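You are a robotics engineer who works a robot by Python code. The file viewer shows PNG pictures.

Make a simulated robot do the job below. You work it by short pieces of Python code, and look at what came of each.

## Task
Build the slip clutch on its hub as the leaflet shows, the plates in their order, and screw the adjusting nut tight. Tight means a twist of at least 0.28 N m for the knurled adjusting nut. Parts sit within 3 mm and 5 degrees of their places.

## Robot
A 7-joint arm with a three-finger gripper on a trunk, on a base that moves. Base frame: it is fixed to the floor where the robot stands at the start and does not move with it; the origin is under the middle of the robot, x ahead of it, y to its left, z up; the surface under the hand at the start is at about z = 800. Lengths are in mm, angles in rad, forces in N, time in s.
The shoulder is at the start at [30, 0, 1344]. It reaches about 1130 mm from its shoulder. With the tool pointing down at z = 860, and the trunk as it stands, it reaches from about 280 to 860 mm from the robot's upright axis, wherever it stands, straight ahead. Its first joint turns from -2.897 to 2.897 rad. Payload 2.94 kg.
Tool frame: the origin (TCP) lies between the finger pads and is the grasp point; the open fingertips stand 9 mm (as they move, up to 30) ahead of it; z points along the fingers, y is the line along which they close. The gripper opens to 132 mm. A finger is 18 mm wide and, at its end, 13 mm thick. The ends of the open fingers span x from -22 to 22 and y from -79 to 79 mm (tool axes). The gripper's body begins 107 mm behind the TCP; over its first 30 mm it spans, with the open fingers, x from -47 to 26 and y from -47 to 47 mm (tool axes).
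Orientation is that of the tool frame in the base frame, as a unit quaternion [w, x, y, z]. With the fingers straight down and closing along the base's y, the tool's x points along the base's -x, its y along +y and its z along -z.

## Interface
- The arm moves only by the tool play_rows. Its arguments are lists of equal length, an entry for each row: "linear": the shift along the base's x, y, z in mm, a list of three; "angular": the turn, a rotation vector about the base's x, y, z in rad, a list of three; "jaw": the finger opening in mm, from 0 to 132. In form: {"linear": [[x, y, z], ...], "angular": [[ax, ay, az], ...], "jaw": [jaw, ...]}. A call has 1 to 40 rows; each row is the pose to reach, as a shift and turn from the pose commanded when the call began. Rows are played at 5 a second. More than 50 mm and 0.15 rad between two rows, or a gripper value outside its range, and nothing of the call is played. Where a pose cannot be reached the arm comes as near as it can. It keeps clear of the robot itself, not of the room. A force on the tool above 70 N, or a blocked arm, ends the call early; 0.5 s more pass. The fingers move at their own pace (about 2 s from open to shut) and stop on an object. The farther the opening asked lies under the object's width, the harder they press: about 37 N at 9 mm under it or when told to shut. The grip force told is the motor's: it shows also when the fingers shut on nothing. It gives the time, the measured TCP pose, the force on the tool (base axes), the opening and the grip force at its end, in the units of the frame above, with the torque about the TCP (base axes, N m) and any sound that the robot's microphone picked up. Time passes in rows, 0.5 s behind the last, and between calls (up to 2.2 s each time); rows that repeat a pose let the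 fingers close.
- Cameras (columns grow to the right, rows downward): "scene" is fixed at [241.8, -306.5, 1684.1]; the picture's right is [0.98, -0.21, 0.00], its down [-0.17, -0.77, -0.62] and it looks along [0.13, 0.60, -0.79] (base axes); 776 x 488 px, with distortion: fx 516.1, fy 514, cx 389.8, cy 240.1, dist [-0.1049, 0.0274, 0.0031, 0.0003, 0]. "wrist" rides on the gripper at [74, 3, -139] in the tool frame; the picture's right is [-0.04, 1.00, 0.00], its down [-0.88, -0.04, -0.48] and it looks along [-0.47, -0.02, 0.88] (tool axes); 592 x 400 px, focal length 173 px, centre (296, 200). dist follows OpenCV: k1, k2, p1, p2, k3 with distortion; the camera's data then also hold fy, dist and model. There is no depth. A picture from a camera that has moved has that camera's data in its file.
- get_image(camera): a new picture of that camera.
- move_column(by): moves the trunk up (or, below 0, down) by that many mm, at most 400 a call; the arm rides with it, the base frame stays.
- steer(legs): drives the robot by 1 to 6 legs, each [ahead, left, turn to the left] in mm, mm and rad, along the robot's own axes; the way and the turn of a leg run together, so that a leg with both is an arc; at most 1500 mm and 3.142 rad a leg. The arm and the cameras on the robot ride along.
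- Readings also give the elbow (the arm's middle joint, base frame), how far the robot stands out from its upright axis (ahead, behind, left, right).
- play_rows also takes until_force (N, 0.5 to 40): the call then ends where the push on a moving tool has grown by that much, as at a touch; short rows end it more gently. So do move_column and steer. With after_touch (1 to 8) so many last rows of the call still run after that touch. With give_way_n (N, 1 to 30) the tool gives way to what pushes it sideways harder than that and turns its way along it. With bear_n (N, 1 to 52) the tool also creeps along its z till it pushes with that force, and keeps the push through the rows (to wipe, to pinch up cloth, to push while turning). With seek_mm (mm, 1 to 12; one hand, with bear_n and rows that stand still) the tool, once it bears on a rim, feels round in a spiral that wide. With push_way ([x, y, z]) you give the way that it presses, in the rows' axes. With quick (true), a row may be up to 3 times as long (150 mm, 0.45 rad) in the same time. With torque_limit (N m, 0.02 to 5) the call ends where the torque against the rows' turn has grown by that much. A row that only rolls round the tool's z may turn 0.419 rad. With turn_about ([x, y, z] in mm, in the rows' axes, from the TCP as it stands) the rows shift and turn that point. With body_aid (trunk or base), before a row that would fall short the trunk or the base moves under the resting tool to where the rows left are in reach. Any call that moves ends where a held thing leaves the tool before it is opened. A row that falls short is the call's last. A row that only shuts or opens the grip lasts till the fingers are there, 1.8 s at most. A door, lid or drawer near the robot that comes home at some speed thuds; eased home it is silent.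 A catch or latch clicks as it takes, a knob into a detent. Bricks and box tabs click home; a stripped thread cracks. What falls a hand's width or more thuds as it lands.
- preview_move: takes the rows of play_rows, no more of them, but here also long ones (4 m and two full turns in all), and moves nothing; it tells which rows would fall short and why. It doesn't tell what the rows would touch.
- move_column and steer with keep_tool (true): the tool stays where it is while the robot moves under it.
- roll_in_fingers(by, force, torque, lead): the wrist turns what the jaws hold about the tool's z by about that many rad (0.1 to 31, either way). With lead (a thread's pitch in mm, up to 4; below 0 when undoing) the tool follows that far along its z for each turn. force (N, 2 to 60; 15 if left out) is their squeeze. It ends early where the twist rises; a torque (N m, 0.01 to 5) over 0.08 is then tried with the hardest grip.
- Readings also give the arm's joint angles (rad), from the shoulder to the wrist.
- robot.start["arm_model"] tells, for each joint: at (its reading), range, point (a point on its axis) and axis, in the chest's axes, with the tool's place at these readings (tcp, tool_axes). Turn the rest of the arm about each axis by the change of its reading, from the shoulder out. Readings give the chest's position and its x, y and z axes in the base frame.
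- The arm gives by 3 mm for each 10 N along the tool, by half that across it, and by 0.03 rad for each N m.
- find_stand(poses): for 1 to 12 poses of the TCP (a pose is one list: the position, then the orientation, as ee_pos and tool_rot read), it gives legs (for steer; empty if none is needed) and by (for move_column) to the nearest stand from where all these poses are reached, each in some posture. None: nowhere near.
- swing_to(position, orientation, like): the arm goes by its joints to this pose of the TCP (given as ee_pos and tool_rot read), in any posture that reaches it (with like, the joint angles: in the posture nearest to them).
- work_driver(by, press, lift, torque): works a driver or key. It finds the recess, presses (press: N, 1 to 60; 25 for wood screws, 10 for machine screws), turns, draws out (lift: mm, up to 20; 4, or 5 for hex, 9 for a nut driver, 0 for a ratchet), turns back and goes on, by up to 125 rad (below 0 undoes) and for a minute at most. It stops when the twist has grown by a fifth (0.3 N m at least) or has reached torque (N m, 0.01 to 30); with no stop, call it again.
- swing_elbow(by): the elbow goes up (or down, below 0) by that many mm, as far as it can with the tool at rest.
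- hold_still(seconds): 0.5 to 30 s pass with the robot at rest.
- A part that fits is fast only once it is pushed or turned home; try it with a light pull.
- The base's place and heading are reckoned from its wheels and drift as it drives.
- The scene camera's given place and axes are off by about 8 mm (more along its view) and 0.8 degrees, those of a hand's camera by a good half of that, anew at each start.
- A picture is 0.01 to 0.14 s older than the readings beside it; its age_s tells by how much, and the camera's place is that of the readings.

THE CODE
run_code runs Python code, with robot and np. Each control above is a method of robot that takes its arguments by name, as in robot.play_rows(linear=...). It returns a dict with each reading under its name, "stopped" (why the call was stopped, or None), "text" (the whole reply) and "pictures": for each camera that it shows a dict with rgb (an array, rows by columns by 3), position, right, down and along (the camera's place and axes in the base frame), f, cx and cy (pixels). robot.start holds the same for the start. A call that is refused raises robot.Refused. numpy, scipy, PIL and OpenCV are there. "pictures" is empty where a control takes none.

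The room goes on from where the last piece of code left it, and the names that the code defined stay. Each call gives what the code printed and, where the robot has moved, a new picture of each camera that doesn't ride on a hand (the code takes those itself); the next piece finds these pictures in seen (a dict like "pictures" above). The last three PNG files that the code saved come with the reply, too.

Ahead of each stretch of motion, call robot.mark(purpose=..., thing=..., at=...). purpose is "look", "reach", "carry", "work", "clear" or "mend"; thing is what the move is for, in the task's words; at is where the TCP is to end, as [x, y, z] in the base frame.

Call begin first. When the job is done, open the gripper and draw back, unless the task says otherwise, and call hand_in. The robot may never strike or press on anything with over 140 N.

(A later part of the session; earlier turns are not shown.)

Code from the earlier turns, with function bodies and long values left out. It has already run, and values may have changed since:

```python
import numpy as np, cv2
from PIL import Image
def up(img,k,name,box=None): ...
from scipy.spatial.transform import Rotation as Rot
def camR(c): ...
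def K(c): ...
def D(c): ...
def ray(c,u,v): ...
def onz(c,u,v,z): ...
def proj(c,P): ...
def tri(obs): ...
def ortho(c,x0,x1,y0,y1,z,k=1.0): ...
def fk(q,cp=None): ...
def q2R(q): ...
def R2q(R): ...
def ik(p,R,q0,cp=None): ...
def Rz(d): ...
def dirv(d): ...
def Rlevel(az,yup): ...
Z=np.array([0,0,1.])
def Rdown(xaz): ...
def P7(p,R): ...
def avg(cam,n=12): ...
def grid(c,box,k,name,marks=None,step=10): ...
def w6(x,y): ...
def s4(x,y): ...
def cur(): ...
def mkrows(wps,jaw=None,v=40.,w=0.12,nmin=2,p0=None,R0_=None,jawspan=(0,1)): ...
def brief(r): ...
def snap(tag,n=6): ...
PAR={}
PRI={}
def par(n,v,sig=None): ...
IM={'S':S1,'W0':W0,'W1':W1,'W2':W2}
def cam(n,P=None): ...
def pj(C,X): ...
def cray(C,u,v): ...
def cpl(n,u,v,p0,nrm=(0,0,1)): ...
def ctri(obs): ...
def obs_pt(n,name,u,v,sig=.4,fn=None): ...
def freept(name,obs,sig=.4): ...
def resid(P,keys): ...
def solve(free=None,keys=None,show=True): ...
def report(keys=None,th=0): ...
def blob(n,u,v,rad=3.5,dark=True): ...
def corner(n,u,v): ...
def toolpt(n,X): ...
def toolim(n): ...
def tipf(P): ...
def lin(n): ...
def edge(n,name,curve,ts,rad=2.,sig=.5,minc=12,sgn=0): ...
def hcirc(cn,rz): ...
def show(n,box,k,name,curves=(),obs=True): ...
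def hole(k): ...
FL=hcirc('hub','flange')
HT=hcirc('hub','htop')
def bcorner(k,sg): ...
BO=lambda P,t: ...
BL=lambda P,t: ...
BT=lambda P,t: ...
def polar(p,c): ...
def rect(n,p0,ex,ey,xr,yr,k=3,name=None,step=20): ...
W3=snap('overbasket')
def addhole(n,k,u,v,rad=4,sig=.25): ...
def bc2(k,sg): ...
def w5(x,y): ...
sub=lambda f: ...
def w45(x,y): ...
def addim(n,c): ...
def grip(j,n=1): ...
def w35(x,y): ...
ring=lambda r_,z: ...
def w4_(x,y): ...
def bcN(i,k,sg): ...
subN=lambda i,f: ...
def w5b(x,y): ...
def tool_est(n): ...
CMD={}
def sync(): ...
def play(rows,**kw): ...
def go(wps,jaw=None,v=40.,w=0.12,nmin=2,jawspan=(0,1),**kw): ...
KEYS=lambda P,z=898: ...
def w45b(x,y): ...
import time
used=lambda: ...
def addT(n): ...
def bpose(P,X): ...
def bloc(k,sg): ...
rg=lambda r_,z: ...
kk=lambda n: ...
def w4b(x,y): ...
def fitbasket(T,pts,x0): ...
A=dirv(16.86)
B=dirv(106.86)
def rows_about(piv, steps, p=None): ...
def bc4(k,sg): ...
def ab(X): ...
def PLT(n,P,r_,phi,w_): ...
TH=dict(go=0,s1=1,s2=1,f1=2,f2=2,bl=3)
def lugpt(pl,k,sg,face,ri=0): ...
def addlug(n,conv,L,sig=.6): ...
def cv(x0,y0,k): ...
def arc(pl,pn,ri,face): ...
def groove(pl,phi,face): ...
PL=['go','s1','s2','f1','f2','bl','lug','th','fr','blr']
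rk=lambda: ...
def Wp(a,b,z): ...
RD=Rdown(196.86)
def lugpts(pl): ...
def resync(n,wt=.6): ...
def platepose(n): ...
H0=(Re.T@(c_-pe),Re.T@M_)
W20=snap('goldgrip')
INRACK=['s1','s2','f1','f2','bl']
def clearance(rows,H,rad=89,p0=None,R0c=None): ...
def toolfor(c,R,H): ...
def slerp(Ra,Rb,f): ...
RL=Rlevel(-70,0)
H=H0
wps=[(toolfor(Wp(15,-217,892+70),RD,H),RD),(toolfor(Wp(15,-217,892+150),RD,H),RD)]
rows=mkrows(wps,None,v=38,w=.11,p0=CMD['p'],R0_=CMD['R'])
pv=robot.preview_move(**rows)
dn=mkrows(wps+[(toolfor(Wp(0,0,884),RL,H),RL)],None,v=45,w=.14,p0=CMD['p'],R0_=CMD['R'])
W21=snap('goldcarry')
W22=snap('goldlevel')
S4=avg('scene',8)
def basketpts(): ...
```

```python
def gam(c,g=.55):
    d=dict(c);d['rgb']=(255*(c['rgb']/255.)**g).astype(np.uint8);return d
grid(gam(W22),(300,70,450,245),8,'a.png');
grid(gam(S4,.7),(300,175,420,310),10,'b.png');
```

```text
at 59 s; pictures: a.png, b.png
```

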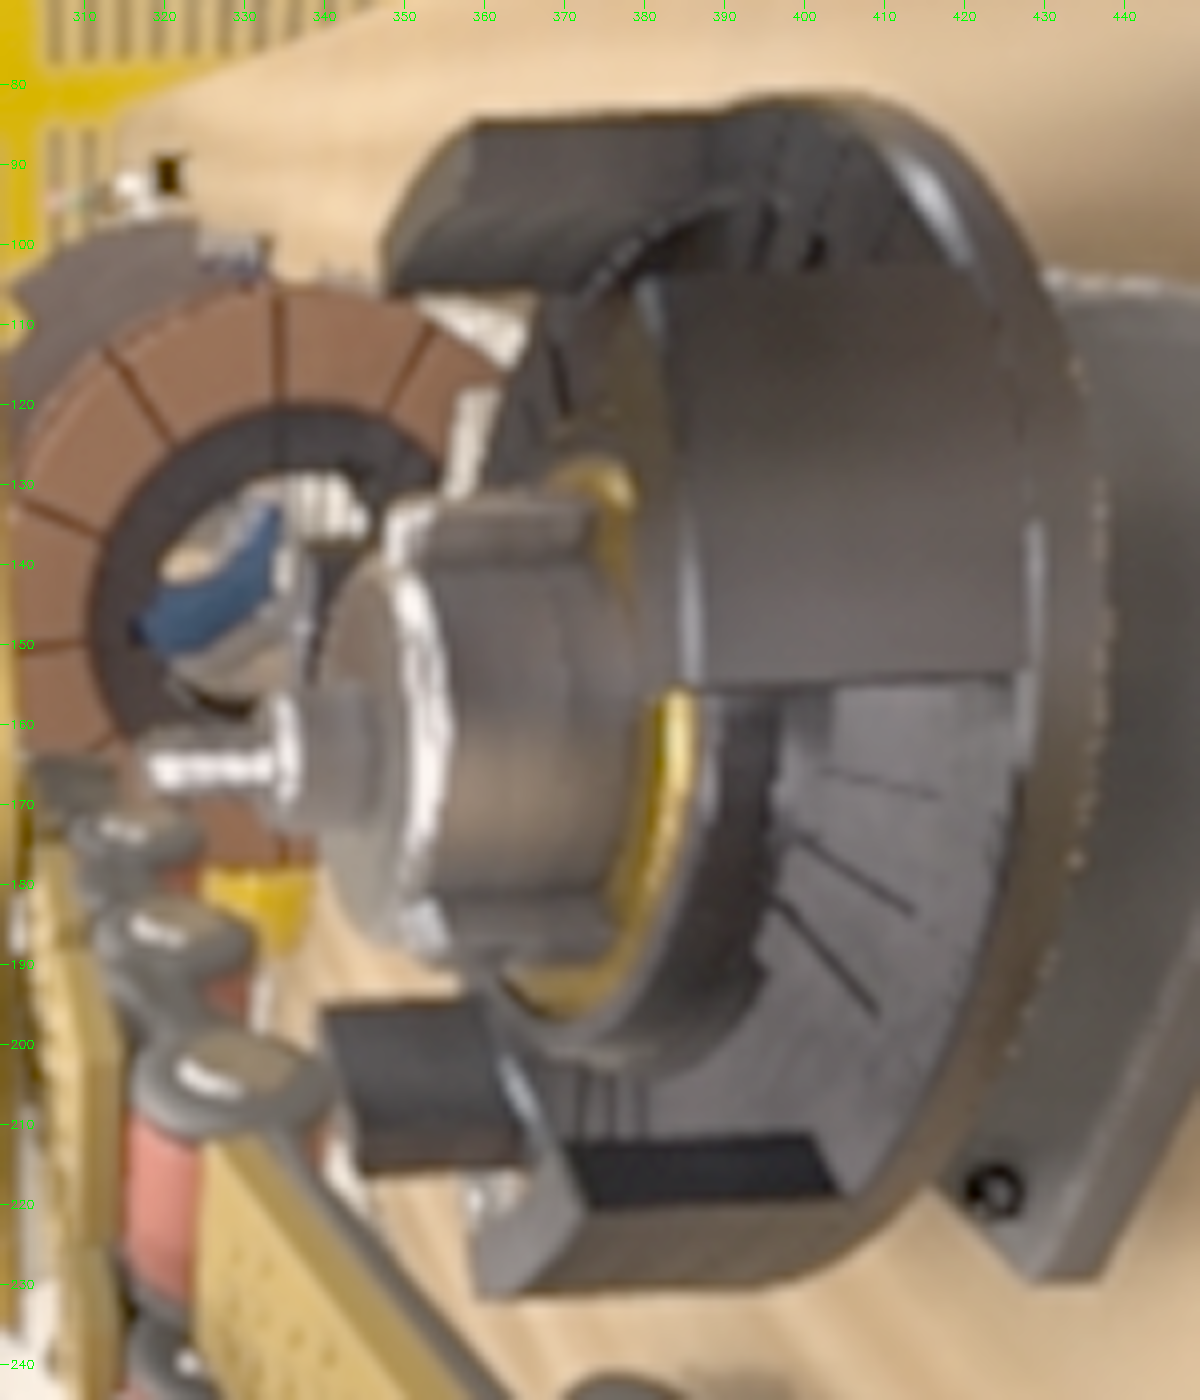

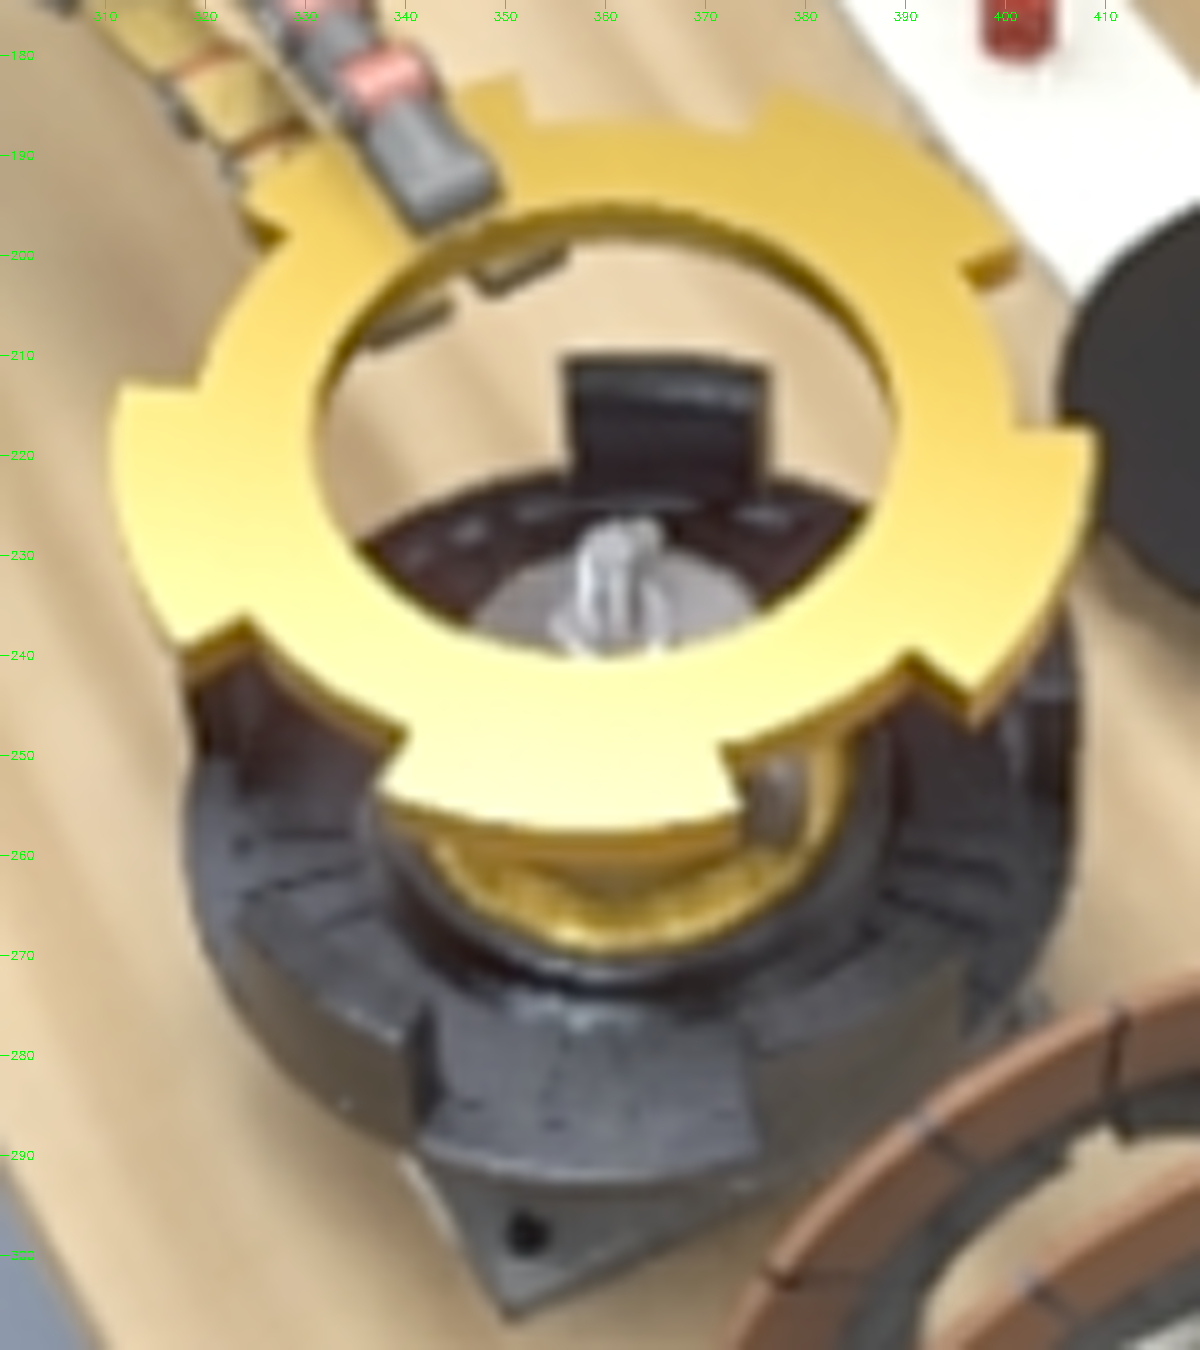

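```python
c8=cv(300,70,8)
for k,sg,xy in[(2,-1,(474,119)),(1,-1,(700,690)),(0,1,(586,1213)),(0,-1,(478,1301)),(4,1,(360,1178)),(4,-1,(318,1012))]:
    obs_pt('W22','c%d%d'%(k,sg),*c8(*xy),.6,bc4(k,sg))
obs_pt('W22','h4',*c8(996,1192),.4,hole(3))
c10=cv(300,175,10)
for k,sg,xy in[(0,1,(559,353)),(0,-1,(772,368))]: obs_pt('S4','c%d%d'%(k,sg),*c10(*xy),.4,bc4(k,sg))
PRI['bkz4']=(np.array([849.]),np.array([30.]))
B4L=lambda P,t:hcirc('bk4','x')({'bk4':P['bk4'],'x':[P['bkf'][0],P['bkz4'][0]]},t)
# held plates
MH=np.array([[0,1,0],[0,0,-1],[-1,0,0.]])   # plate frame in tool frame for a top grip
def toolP(n,P):
    C=cam(n,P);T=cam('TN',P);R=C['R']@T['R'].T;return C['p']-R@T['p'],R
def heldM(P,h): return Rot.from_rotvec(np.radians(P[h][3:])).as_matrix()@MH
def held(P,h,r_,phi,w_,n=None):
    phi=np.radians(np.atleast_1d(phi));loc=np.stack([r_*np.cos(phi),r_*np.sin(phi),np.full(len(phi),w_)],1)
    X=P[h][:3]+loc@heldM(P,h).T
    if n is None: return X
    p,R=toolP(n,P);return p+X@R.T
def hlug(h,ti,k,sg,face,ri,n=None): return lambda P:held(P,h,P['lug'][ri],72*k+sg*P['lug'][3],face*P['th'][ti]/2,n)
def harc(h,ti,pn,ri,face,n=None): return lambda P,t:held(P,h,P[pn][ri],t,face*P['th'][ti]/2,n)
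par('Hg',[.5,0,81.2,0,0,0],[1.5,1,1,1.5,.5,1])
addT('W22')
for k,sg,ri,xy in[(0,-1,0,(519,72)),(0,1,0,(243,197)),(1,-1,0,(119,381)),(1,1,0,(180,652)),(2,-1,0,(379,792)),(2,1,0,(745,808)),(3,-1,0,(977,693)),(3,1,0,(1097,425)),(4,-1,0,(1018,245)),(4,1,0,(773,88)),(1,-1,1,(198,386)),(1,1,1,(246,612)),(2,-1,1,(409,735)),(2,1,1,(716,745)),(3,-1,1,(912,647)),(3,1,1,(1012,426))]:
    obs_pt('S4','Hg%d%d%d'%(k,sg,ri),*c10(*xy),.4,hlug('Hg',0,k,sg,1,ri,'W22'))
c45=cv(150,40,4.5)
for k,sg,f,xy in[(1,1,1,(617,220)),(1,1,-1,(671,217)),(1,-1,1,(615,312)),(1,-1,-1,(675,310)),(0,1,1,(617,559)),(0,1,-1,(684,557)),(0,-1,1,(635,830)),(0,-1,-1,(686,829)),(-1,1,1,(648,884)),(-1,1,-1,(689,883))]:
    obs_pt('T22','Hg%d%d%d'%(k,sg,f),*c45(*xy),.5,hlug('Hg',0,k,sg,f,0))
solve(free=['he_t','he_r','dp_W22','Hg'],keys=kk('W22')+kk('S4')+kk('T22'),show=False)
edge('S4','b4l',B4L,np.r_[175:280:6],minc=12)
edge('W22','f1o',arc('f1','fr',0,1),np.r_[20:110:8],minc=12);edge('W22','f1l',arc('f1','fr',2,1),np.r_[-25:120:8],minc=12)
t=time.time()
solve(free=used(),show=['he_t','he_r','sc_t','sc_r','hub','base','flange','htop','bk4','bka4','bkz4','bkf','bko','bkb','bkt','Hg','dp_W22','tip']+PL);report(th=.65);print(time.time()-t)
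def held_world(h,n):
    p,R=toolP(n,PAR);M=R@heldM(PAR,h);c=p+R@PAR[h][:3]
    print('centre rel hub',np.round([(c[:2]-PAR['hub'])@A[:2],(c[:2]-PAR['hub'])@B[:2],c[2]],2),'mark az',round(np.degrees(np.arctan2(M[1,0],M[0,0])),2),'up a,b (deg)',np.degrees([M[:,2]@A,M[:,2]@B]))
    return c,M
held_world('Hg','W22');print(PAR['bk4']-PAR['hub'],tool_est('W22')[0],cur()[0])
```

```text
he_t [-1.42, 1.14, -0.12] +- [0.36, 0.46, 0.62]
he_r [-0.0031, 0.004, -0.0012] +- [0.0018, 0.0014, 0.0014]
sc_t [3.08, -11.83, -2.24] +- [1.81, 1.22, 1.97]
sc_r [0.0016, -0.0025, 0.0091] +- [0.0014, 0.0017, 0.0016]
tip [8.24, 66.21, -0.32] +- [0.75, 0.36, 0.23]
hub [318.8, 293.55] +- [0.54, 0.36]
base [76.17, 16.86, 813.46] +- [0.17, 0.14, 0.62]
flange [59.25, 848.85] +- [0.17, 0.95]
htop [29.99, 899.77] +- [0.1, 0.64]
bkf [89.18, 843.22, 86.0, 14.24] +- [0.17, 0.61, 0.19, 0.05]
bko [89.0, 809.72] +- [0.01, 0.65]
bkb [44.0, 802.49] +- [0.2, 0.67]
bkt [43.0, 819.54] +- [0.01, 0.73]
bk4 [318.31, 293.41] +- [0.55, 0.4]
bka4 [73.66] +- [0.18]
bkz4 [852.11] +- [0.52]
go [14.93, -217.55, 892.87, 0.02, -0.23, -0.04] +- [0.62, 0.54, 0.61, 0.17, 0.25, 0.16]
s1 [14.89, -251.96, 892.36, -0.09, 0.3, 0.23] +- [0.67, 0.71, 0.69, 0.24, 0.41, 0.29]
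s2 [14.53, -285.78, 892.11, -0.21, 1.54, 0.34] +- [0.68, 0.62, 0.67, 0.2, 0.29, 0.2]
f1 [14.58, -147.26, 882.56, -5.3, 0.28, 0.09] +- [0.6, 0.47, 0.62, 2.68, 0.21, 0.22]
f2 [14.72, -182.36, 882.32, -1.13, 0.08, 0.01] +- [0.64, 0.59, 0.71, 9.37, 0.28, 0.32]
bl [13.89, -322.31, 882.04, -0.04, -0.04, -0.02] +- [0.73, 0.63, 0.78, 2.99, 0.24, 0.17]
lug [88.88, 74.9, 53.6, 20.05] +- [0.18, 0.28, 0.23, 0.06]
th [11.7, 3.4, 3.74, 7.99] +- [0.14, 0.26, 0.25, 0.44]
fr [74.56, 32.67, 51.28] +- [0.3, 0.47, 0.31]
blr [74.21, 31.5, 55.0] +- [0.36, 2.0, 5.0]
dp_W22 [-0.09, -0.08, -0.26, 0.0, -0.0, 0.0] +- [0.39, 0.43, 0.45, 0.0, 0.0, 0.0]
Hg [0.76, 0.51, 81.25, -0.9, -0.02, 0.1] +- [0.47, 0.38, 0.54, 0.26, 0.16, 0.19]
[(('S', 'stud'), 2, 1.01), (('S', 'ht'), 24, 0.76), (('S', 'bf3b'), 2, 0.7), (('W17', 'c3-1'), 2, 1.04), (('W17', 'c41'), 2, 0.85), (('W13', 'go0-110'), 2, 0.73), (('W2', 's20-110'), 2, 0.97), (('S', 'go01-10'), 2, 0.86), (('S', 'go0-1-10'), 2, 0.7), (('W19', 'go1110'), 2, 0.77), (('W19', 'go11-10'), 2, 0.75), (('W19', 's21110'), 2, 1.05), (('W19', 's11110'), 2, 0.72), (('W22', 'c4-1'), 2, 0.82), (('S4', 'Hg210'), 2, 0.77), (('S4', 'Hg310'), 2, 0.87), (('S4', 'Hg2-11'), 2, 0.73), (('T22', 'Hg111'), 2, 0.96), (('W22', 'f1o'), 4, 0.85)]
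63.21071434020996
centre rel hub [  0.6    0.46 966.32] mark az 110.11 up a,b (deg) [-0.15 -2.06]
[-0.49 -0.14] [292.05 370.71 968.47] [292.8 371.4 967.6]
at 59 s; pictures: none, as the robot has not moved
```

```python
def oncyl(n,u,v,r_,c=None,near=True):
    C=cam(n);d=cray(C,u,v);c=PAR['hub'] if c is None else c;o=C['p'][:2]-c
    a_=d[:2]@d[:2];b_=2*o@d[:2];cc=o@o-r_*r_;ds=np.sqrt(b_*b_-4*a_*cc);t=(-b_-ds)/2/a_ if near else (-b_+ds)/2/a_
    X=C['p']+t*d;return round(X[2],1),polar(X,c)[1]
print('basket bottom',[oncyl('W22',*c8(*xy),89) for xy in[(1104,600),(1093,760),(1078,860)]])
print('floor top',[oncyl('W22',*c8(*xy),89) for xy in[(1030,790),(1000,930)]],'finger top',oncyl('W22',*c8(690,620),88.5))
print('sleeve top',oncyl('W22',*c8(715,760),50.5),'sleeve foot',oncyl('W22',*c8(775,760),51.5),'bush top',oncyl('W22',*c8(680,730),42.5),'hub top',oncyl('W22',*c8(432,740),31))
c12=cv(315,220,12)
print('scene: bush foot',oncyl('S',*c12(555,672),43),'bush top',oncyl('S',*c12(540,585),42.5),'flange top',oncyl('S',*c12(560,745),58.5),'hub top',oncyl('S',*c12(540,410),31),'hub foot',oncyl('S',*c12(545,535),32))
cz=lambda r_,z:np.array([np.r_[PAR['hub']+r_*dirv(a)[:2],z] for a in range(30,200,4)])
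grid(gam(W3,.8),(0,145,170,280),8,'a.png',[(u,v) for u,v in pj(cam('W3'),np.vstack([cz(59,849),cz(43,849),cz(43,868.5),cz(31,899.7)]))]);
```

```text
basket bottom [(np.float64(851.7), 135.9), (np.float64(851.8), 125.6), (np.float64(851.5), 118.9)]
floor top [(np.float64(858.0), 123.9), (np.float64(858.0), 114.2)] finger top (np.float64(893.6), 136.0)
sleeve top (np.float64(870.2), 125.4) sleeve foot (np.float64(862.9), 125.1) bush top (np.float64(870.8), 130.5) hub top (np.float64(900.6), 132.2)
scene: bush foot (np.float64(846.9), -106.3) bush top (np.float64(870.7), -108.0) flange top (np.float64(848.8), -103.9) hub top (np.float64(902.4), -107.6) hub foot (np.float64(869.8), -109.1)
at 59 s; pictures: a.png
```

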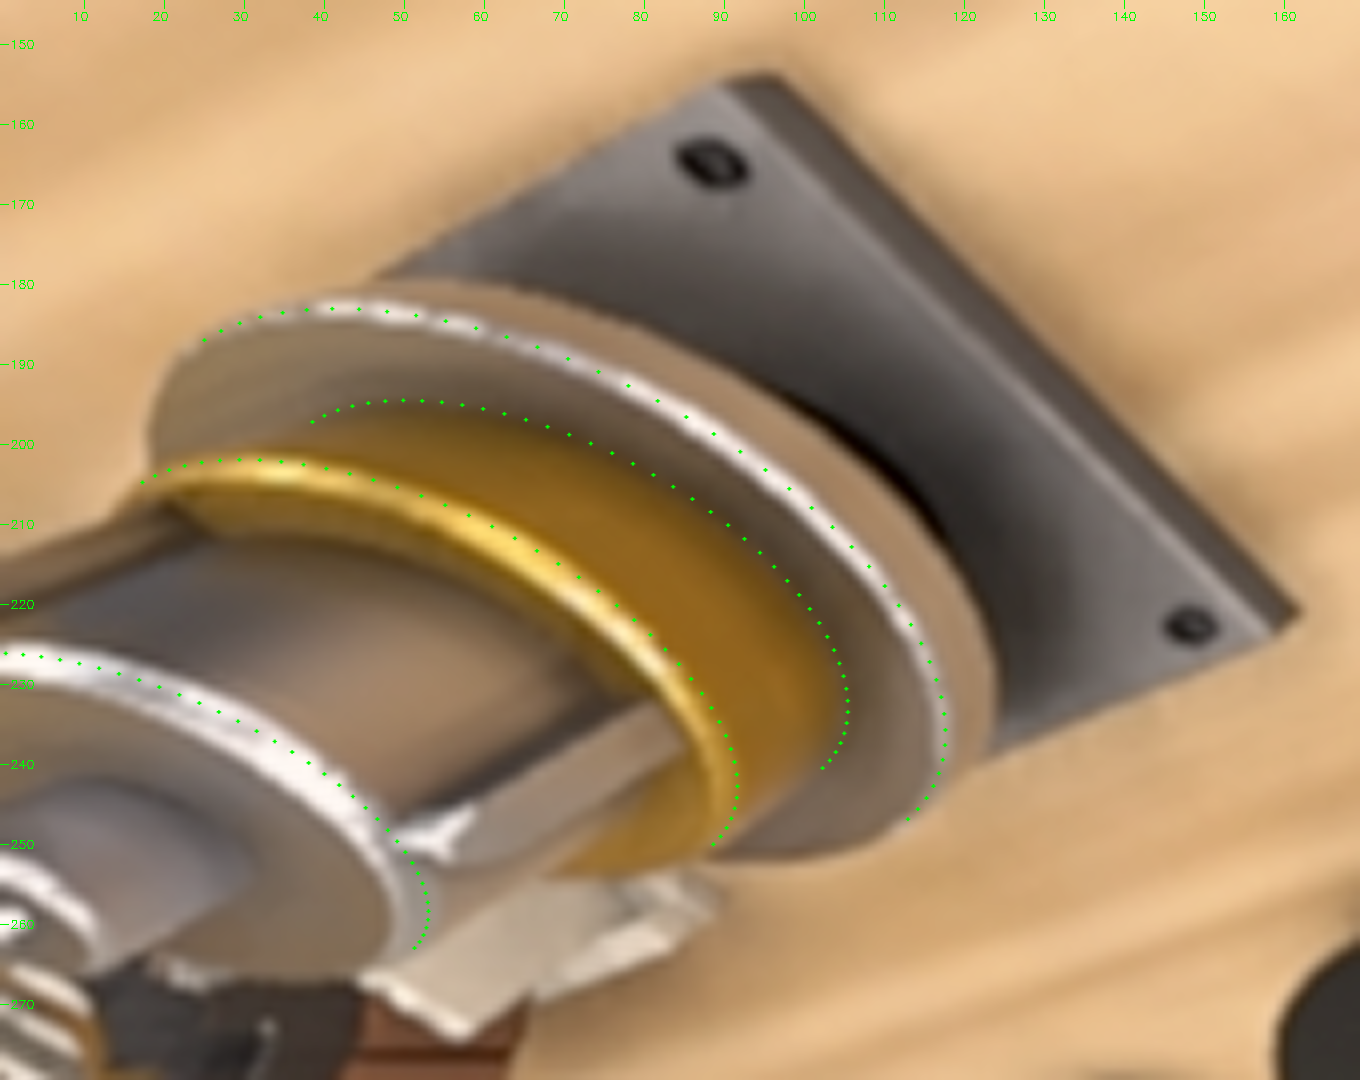

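```python
def plateM(G,tilt):
    # plate frame with its top mark toward azimuth G, far side dipped by tilt degrees
    return Rot.from_rotvec(-dirv(G+90)*np.radians(tilt)).as_matrix()@Rz(G)
def cmd_for(c_now,M_now,pe,c,M):
    # commanded tool pose that takes the held part from its measured pose to (c,M)
    dR=M@M_now.T;p_true=c+dR@(pe-c_now)
    return CMD['p']+(p_true-pe),dR@CMD['R']
HUB=np.r_[PAR['hub'],0];AX0=HUB+[-.25,-.07,0]
cn,Mn=held_world('Hg','W22');pe=tool_est('W22')[0]
print(plateM(109.7,3)[:,2]@B)
r=go([cmd_for(cn,Mn,pe,AX0+Z*908,plateM(109.7,3))],v=18)
W23=snap('goldlow');addim('W23',W23);S5=avg('scene',8);addim('S5',S5)
def hpts(h,ti,n): return np.vstack([hlug(h,ti,k,s_,1,ri,n)(PAR) for k in range(5) for s_ in(1,-1) for ri in(0,1)])
show('W23',(250,60,410,260),6,'a.png',[basketpts(),HT]);
show('S5',(300,190,420,310),9,'b.png',[basketpts(),hpts('Hg',0,'W23')]);
```

```text
centre rel hub [  0.6    0.46 966.32] mark az 110.11 up a,b (deg) [-0.15 -2.06]
-0.052271676717404354
t 60.0 p [292.7, 372.5, 912.2] F [-0.6, -0.3, -10.3] T [0.88, 0.29, -0.05] w 12.1 g 36.8 q [-0.803, 0.717, 0.887, 1.295, -1.117, 1.646, 1.358] stop None
   ["joints allow a turn about the tool's z of: [1.745, -4.363]"]
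   meas-cmd [ 0.6   2.51 -0.54] [0.81 0.11 0.19]
at 60 s; pictures: scene, a.png, b.png
```

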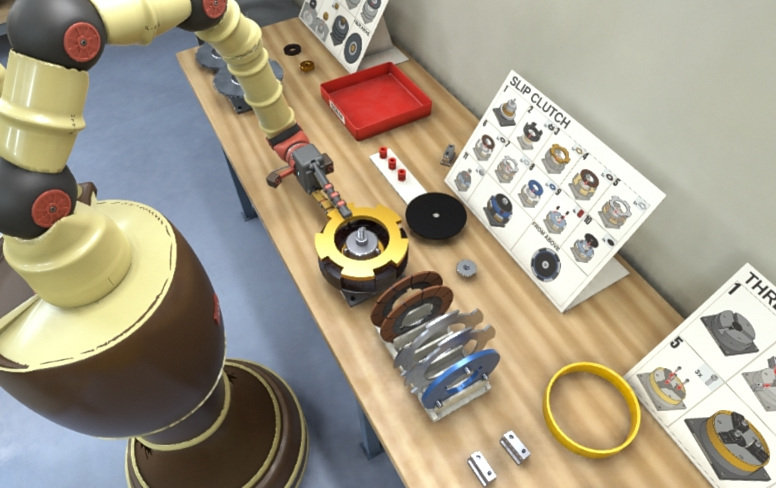

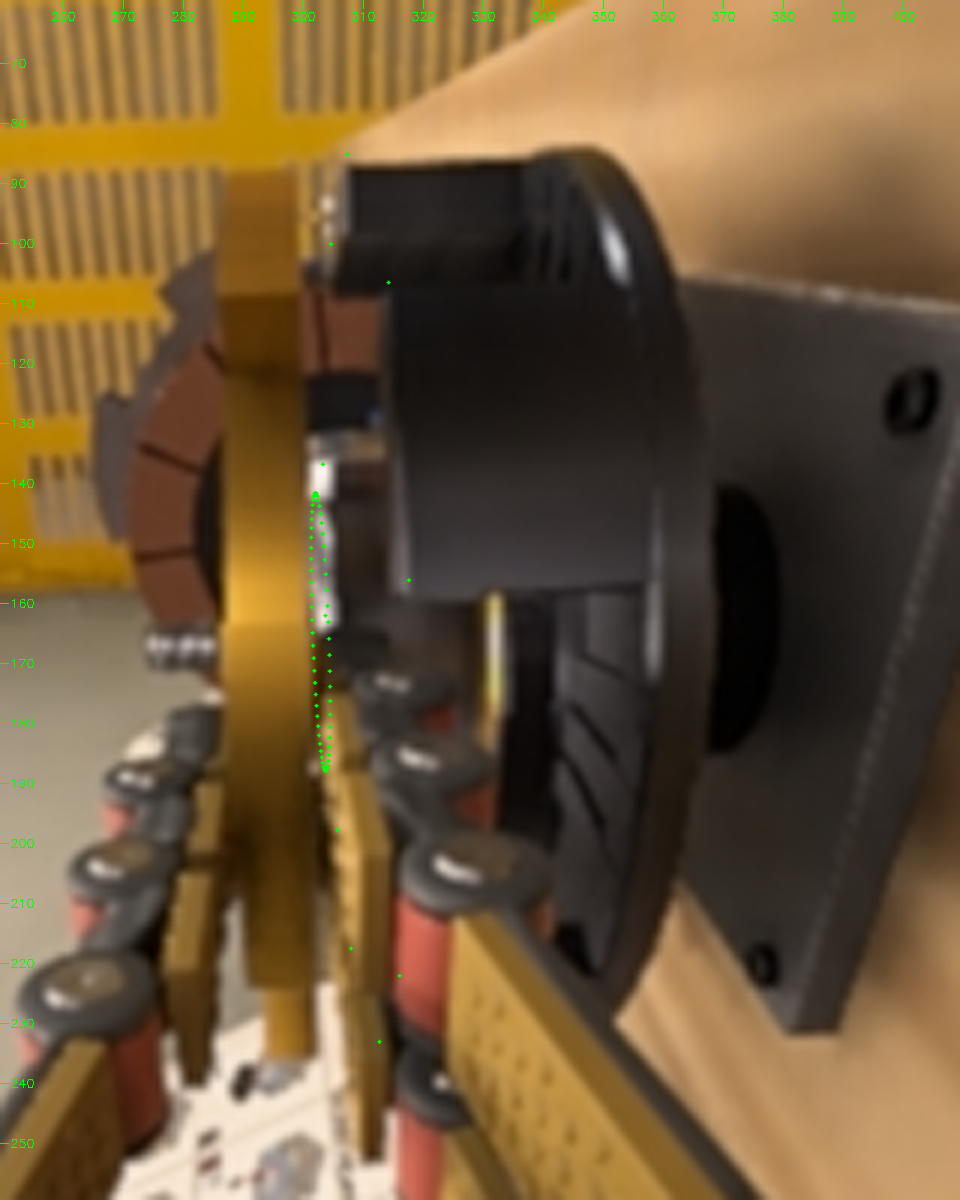

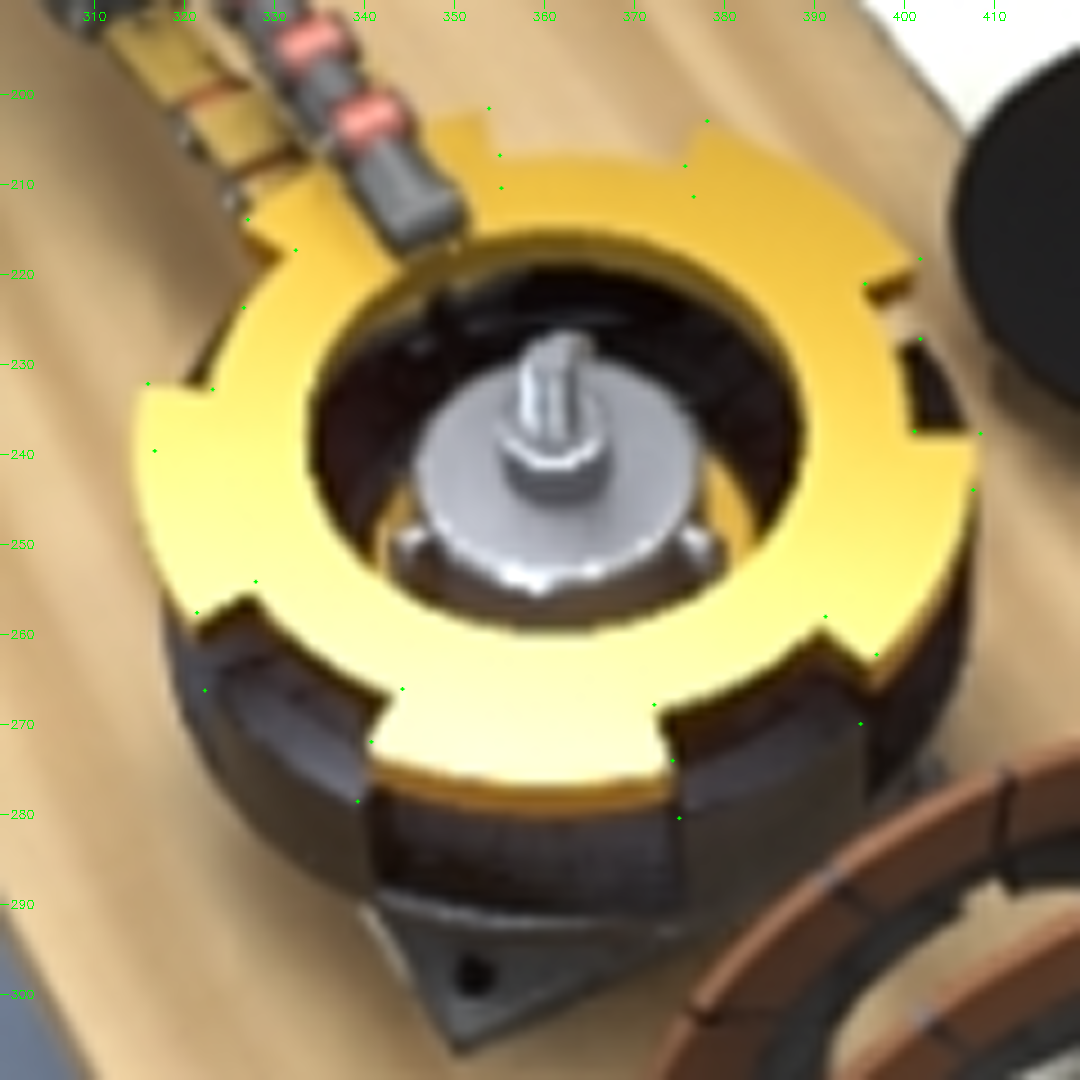

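```python
def hflank(h,ti,k,sg,n): return lambda P,t:np.vstack([held(P,h,r_,72*k+sg*P['lug'][3],P['th'][ti]/2,n) for r_ in t])
def lugedges(S,h,ti,n,rad=1.5,minc=20):
    edge(S,h+'o',harc(h,ti,'lug',0,1,n),[72*k+d for k in range(1,5) for d in(-15,-8,0,8,15)],rad=rad,minc=minc)
    edge(S,h+'n',harc(h,ti,'lug',1,1,n),[72*k+36+d for k in range(5) for d in(-10,-3,3,10)],rad=rad,minc=minc)
    edge(S,h+'i',harc(h,ti,'lug',2,1,n),np.r_[50:310:10],rad=rad,minc=minc)
    for k in range(5):
        for s_ in(1,-1): edge(S,h+'f%d%d'%(k,s_),hflank(h,ti,k,s_,n),[79,82,85],rad=rad,minc=minc)
c6=cv(250,60,6)
obs_pt('W23','h1',*c6(911,400),.5,hole(0));obs_pt('W23','h4',*c6(763,963),.5,hole(3))
for k,sg,xy in[(2,-1,(347,168)),(1,-1,(408,594))]: obs_pt('W23','c%d%d'%(k,sg),*c6(*xy),.7,bc4(k,sg))
PRI['dp_W23']=(np.zeros(6),np.array([.8,.8,.8,.003,.003,.003]))
for it in range(3):
    solve(free=['dp_W23'],keys=kk('W23')+kk('S5'),show=it==2)
    lugedges('S5','Hg',0,'W23')
report(kk('W23')+kk('S5'))
cn,Mn=held_world('Hg','W23');pe=tool_est('W23')[0];print(pe,cur()[0],CMD['p'])
```

```text
dp_W23 [-0.74, -0.98, 0.15, 0.0, -0.0, -0.0] +- [0.34, 0.29, 0.48, 0.0, 0.0, 0.0]
[(('W23', 'h1'), 2, 0.43), (('W23', 'h4'), 2, 0.36), (('W23', 'c2-1'), 2, 0.53), (('W23', 'c1-1'), 2, 0.38), (('S5', 'Hgo'), 15, 0.3), (('S5', 'Hgn'), 16, 0.2), (('S5', 'Hgi'), 26, 0.33), (('S5', 'Hgf01'), 3, 0.18), (('S5', 'Hgf11'), 3, 0.52), (('S5', 'Hgf1-1'), 3, 0.45), (('S5', 'Hgf21'), 3, 0.57), (('S5', 'Hgf2-1'), 3, 0.19), (('S5', 'Hgf31'), 3, 0.42), (('S5', 'Hgf3-1'), 3, 0.4), (('S5', 'Hgf4-1'), 3, 0.12)]
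centre rel hub [  0.37   0.52 908.52] mark az 109.74 up a,b (deg) [-0.01 -2.61]
[292.31 370.86 911.45] [292.7 372.5 912.2] [292.1  369.99 912.74]
at 60 s; pictures: none, as the robot has not moved
```

```python
G=109.7;c0=AX0-.3*dirv(G)
r=go([cmd_for(cn,Mn,pe,c0+Z*897,plateM(G,3.6)),cmd_for(cn,Mn,pe,c0+Z*884,plateM(G,5.6)),cmd_for(cn,Mn,pe,c0+Z*876.8,plateM(G,7.3))],v=3.5,w=.02,until_force=4)
W24=snap('goldin');addim('W24',W24);S6=avg('scene',8);addim('S6',S6)
show('W24',(250,60,410,260),6,'a.png',[basketpts(),HT]);
show('S6',(300,190,420,310),9,'b.png',[basketpts(),hpts('Hg',0,'W24')]);
held_world('Hg','W24')
```

```text
t 62.5 p [290.9, 367.6, 886.5] F [-0.1, 0.4, -11.2] T [0.85, 0.28, -0.01] w 12.1 g 36.9 q [-0.799, 0.733, 0.894, 1.281, -1.105, 1.583, 1.363] stop None
   ["joints allow a turn about the tool's z of: [1.745, -4.363]"]
   meas-cmd [-1.08 -0.97 -1.15] [-0.41 -0.32  0.14]
centre rel hub [ -1.41  -1.25 879.81] mark az 109.69 up a,b (deg) [ 0.5  -5.99]
at 63 s; pictures: scene, a.png, b.png
```

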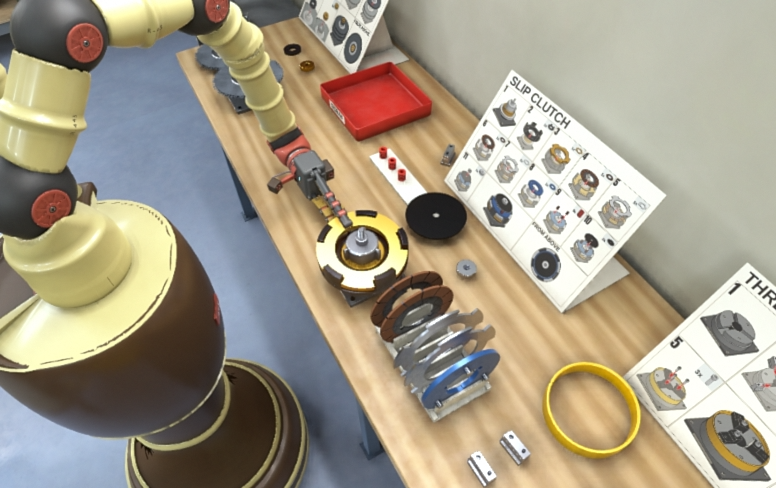

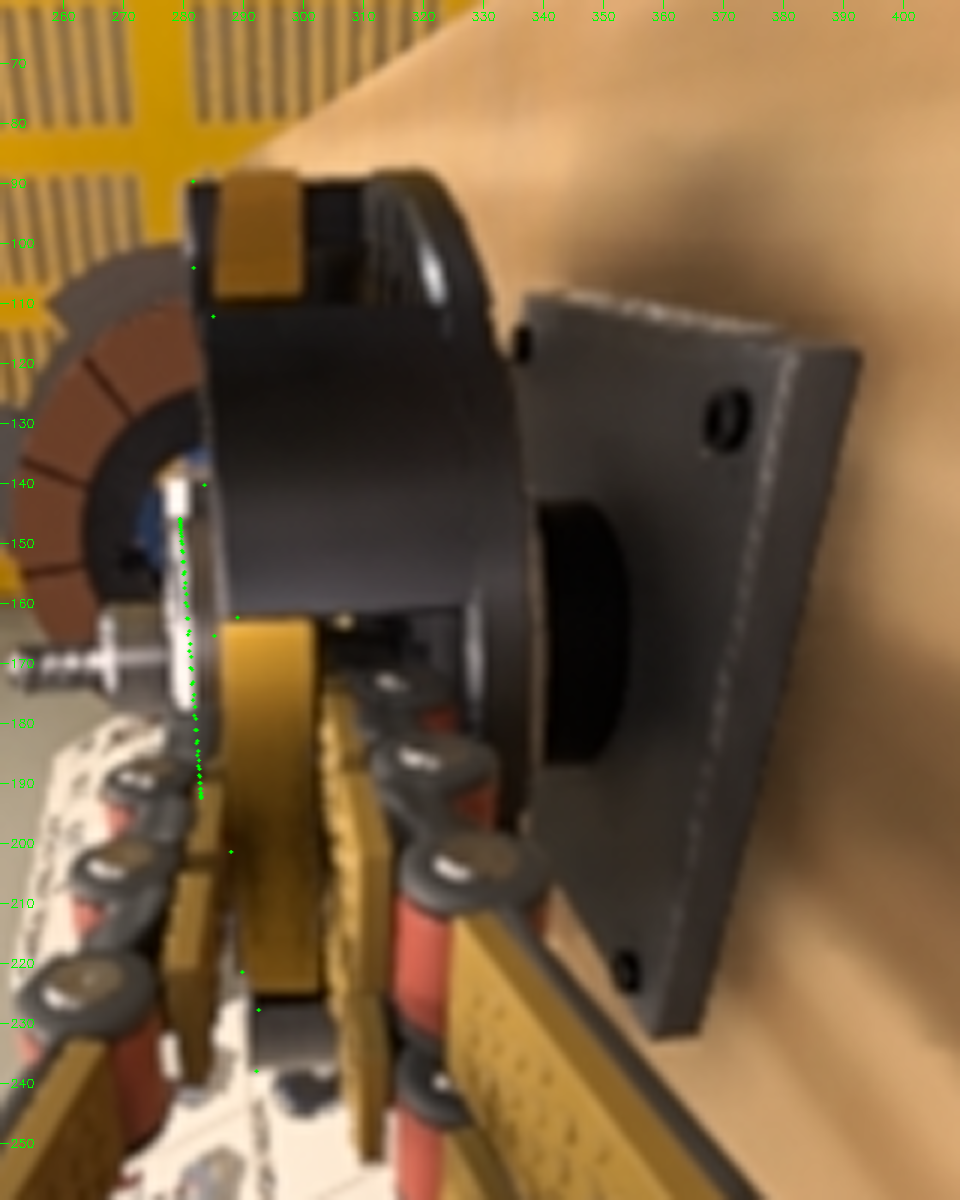

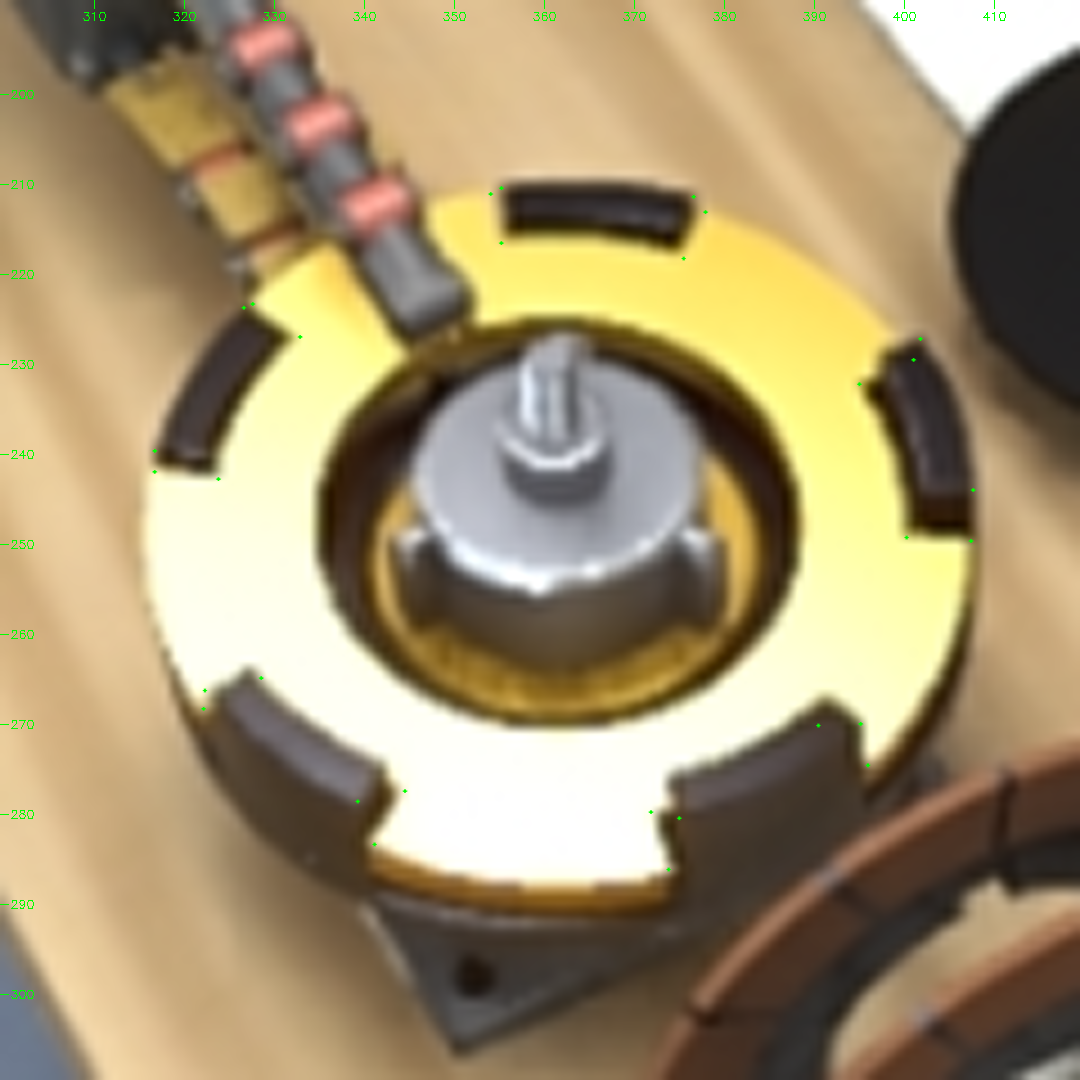

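```python
g=dirv(G)
robot.mark(purpose='clear',thing='gold plate',at=(CMD['p']+60*g).tolist())
r=play(dict(linear=[[0,0,0],[0,0,0]],angular=[[0,0,0]]*2,jaw=[18.5,18.5]))
W25=snap('goldopen');addim('W25',W25)
ds=[(3,0),(9,0),(16,0),(23,-2),(29,-4),(35,-5),(42,-5),(52,-3),(62,2)]
r=play(dict(linear=[(g*d+Z*z).tolist() for d,z in ds],angular=[[0,0,0]]*len(ds),jaw=[18.5]*len(ds)))
W26=snap('goldout');addim('W26',W26);S7=avg('scene',8);addim('S7',S7)
Image.fromarray(np.hstack([grid(gam(W25),(240,60,400,260),5,None),grid(gam(W26),(240,60,400,260),5,None)])).save('a.png')
grid(S7,(300,190,420,310),8,'b.png');
```

```text
t 63.7 p [291.6, 368.9, 887.7] F [0.9, 1.6, -3.0] T [0.21, 0.0, 0.05] w 18.5 g 1.5 q [-0.798, 0.726, 0.894, 1.285, -1.105, 1.573, 1.363] stop None
   ['mean force: [-0.06, 0.85, -4.85]', "joints allow a turn about the tool's z of: [1.745, -4.363]"]
   meas-cmd [-0.38  0.33  0.05] [ 0.17 -0.3   0.06]
t 66.0 p [271.6, 426.2, 890.4] F [0.1, 0.1, -0.1] T [0.04, 0.01, -0.01] w 18.0 g 0.0 q [-0.899, 0.77, 0.852, 1.227, -1.009, 1.628, 1.323] stop None
   ["joints allow a turn about the tool's z of: [1.745, -4.363]"]
   meas-cmd [ 0.52 -0.74  0.75] [-0.18 -0.19  0.07]
at 66 s; pictures: scene, a.png, b.png
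```

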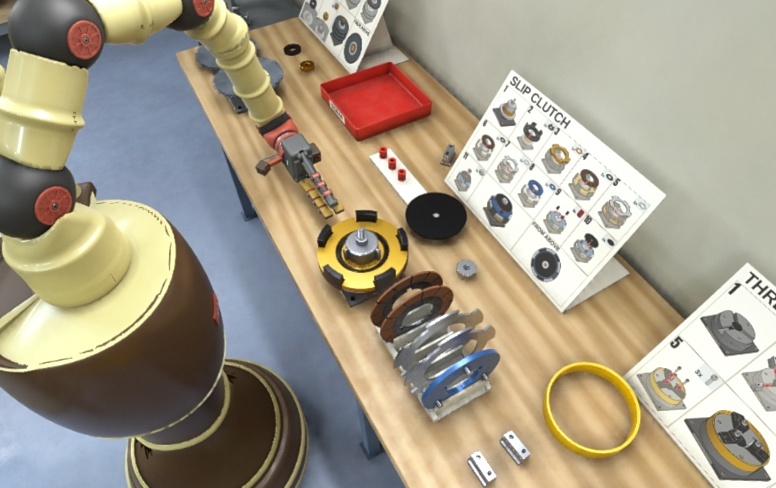

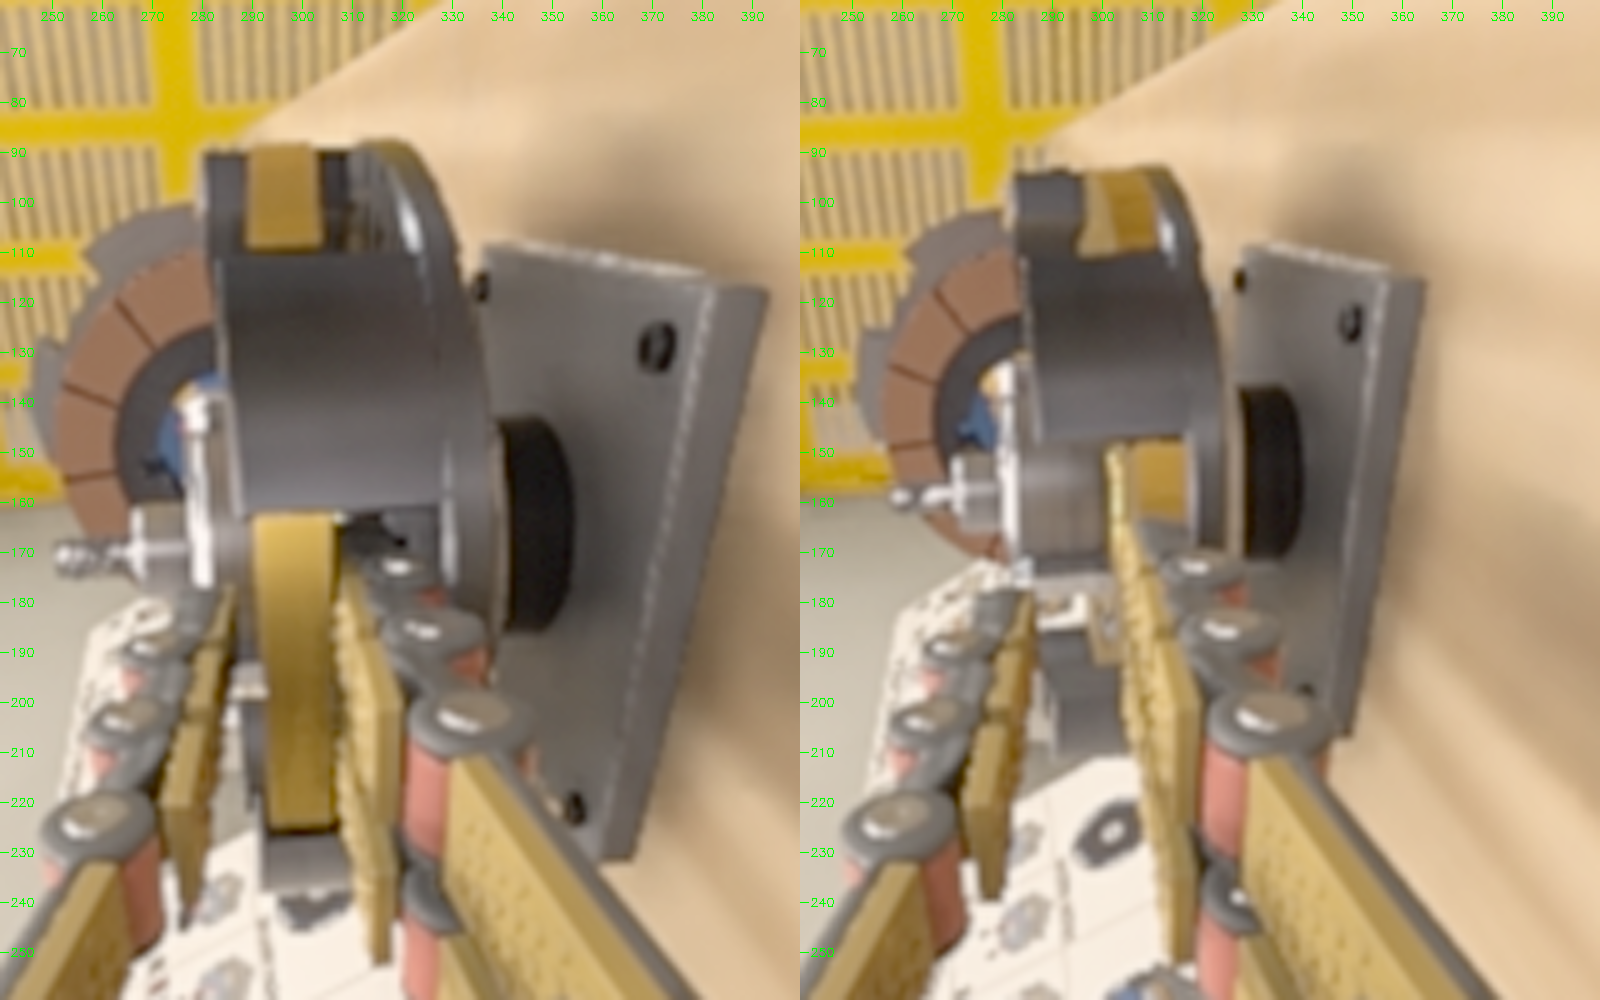

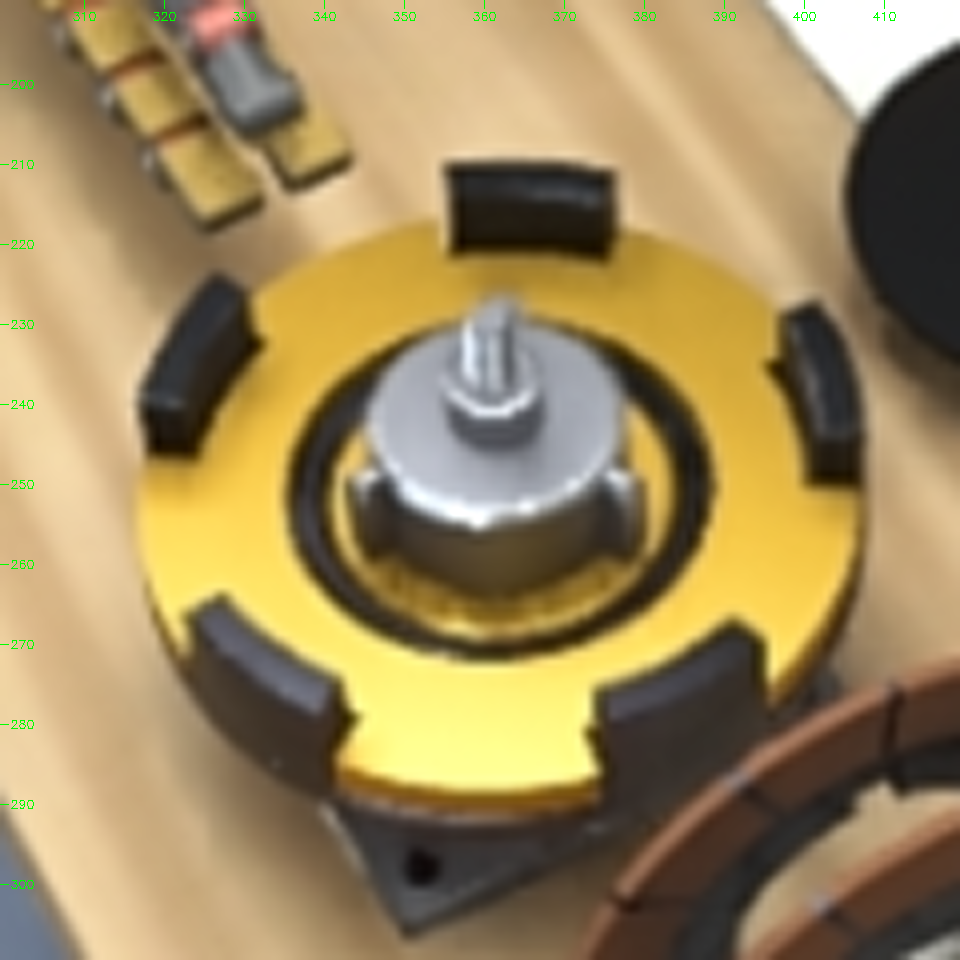

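```python
INRACK=['s1','s2','f1','f2','bl']
def rectpl(n,pl,face,half=60,k=5,g=.55):
    c=PAR[pl];old=IM[n]['rgb'];IM[n]['rgb']=(255*(old/255.)**g).astype(np.uint8)
    im=rect(n,Wp(c[0],c[1]+face*PAR['th'][TH[pl]]/2,c[2]),A,Z,(-half,half),(-half,half),k);IM[n]['rgb']=old
    for a in(0,120,240):
        a+=0 if pl!='bl' else 60
        for r_ in(25,28,45,48): cv2.circle(im,(int((half-r_*np.sin(np.radians(a)))*k),int((half-r_*np.cos(np.radians(a)))*k)),2,(0,255,0),-1)
    for a in range(0,360,10): cv2.circle(im,(int((half-32.5*np.sin(np.radians(a)))*k),int((half-32.5*np.cos(np.radians(a)))*k)),1,(0,255,0),-1)
    cv2.putText(im,n+pl,(40,50),0,.7,(0,255,0),2);return im
Image.fromarray(np.vstack([np.hstack([rectpl('W22','f1',1),rectpl('W2','f1',1),rectpl('W13','f1',1)]),np.hstack([rectpl('S7','f1',-1),rectpl('W19','f1',-1),rectpl('S7','f2',-1)])])).save('a.png')
```

```text
at 66 s; pictures: a.png
```

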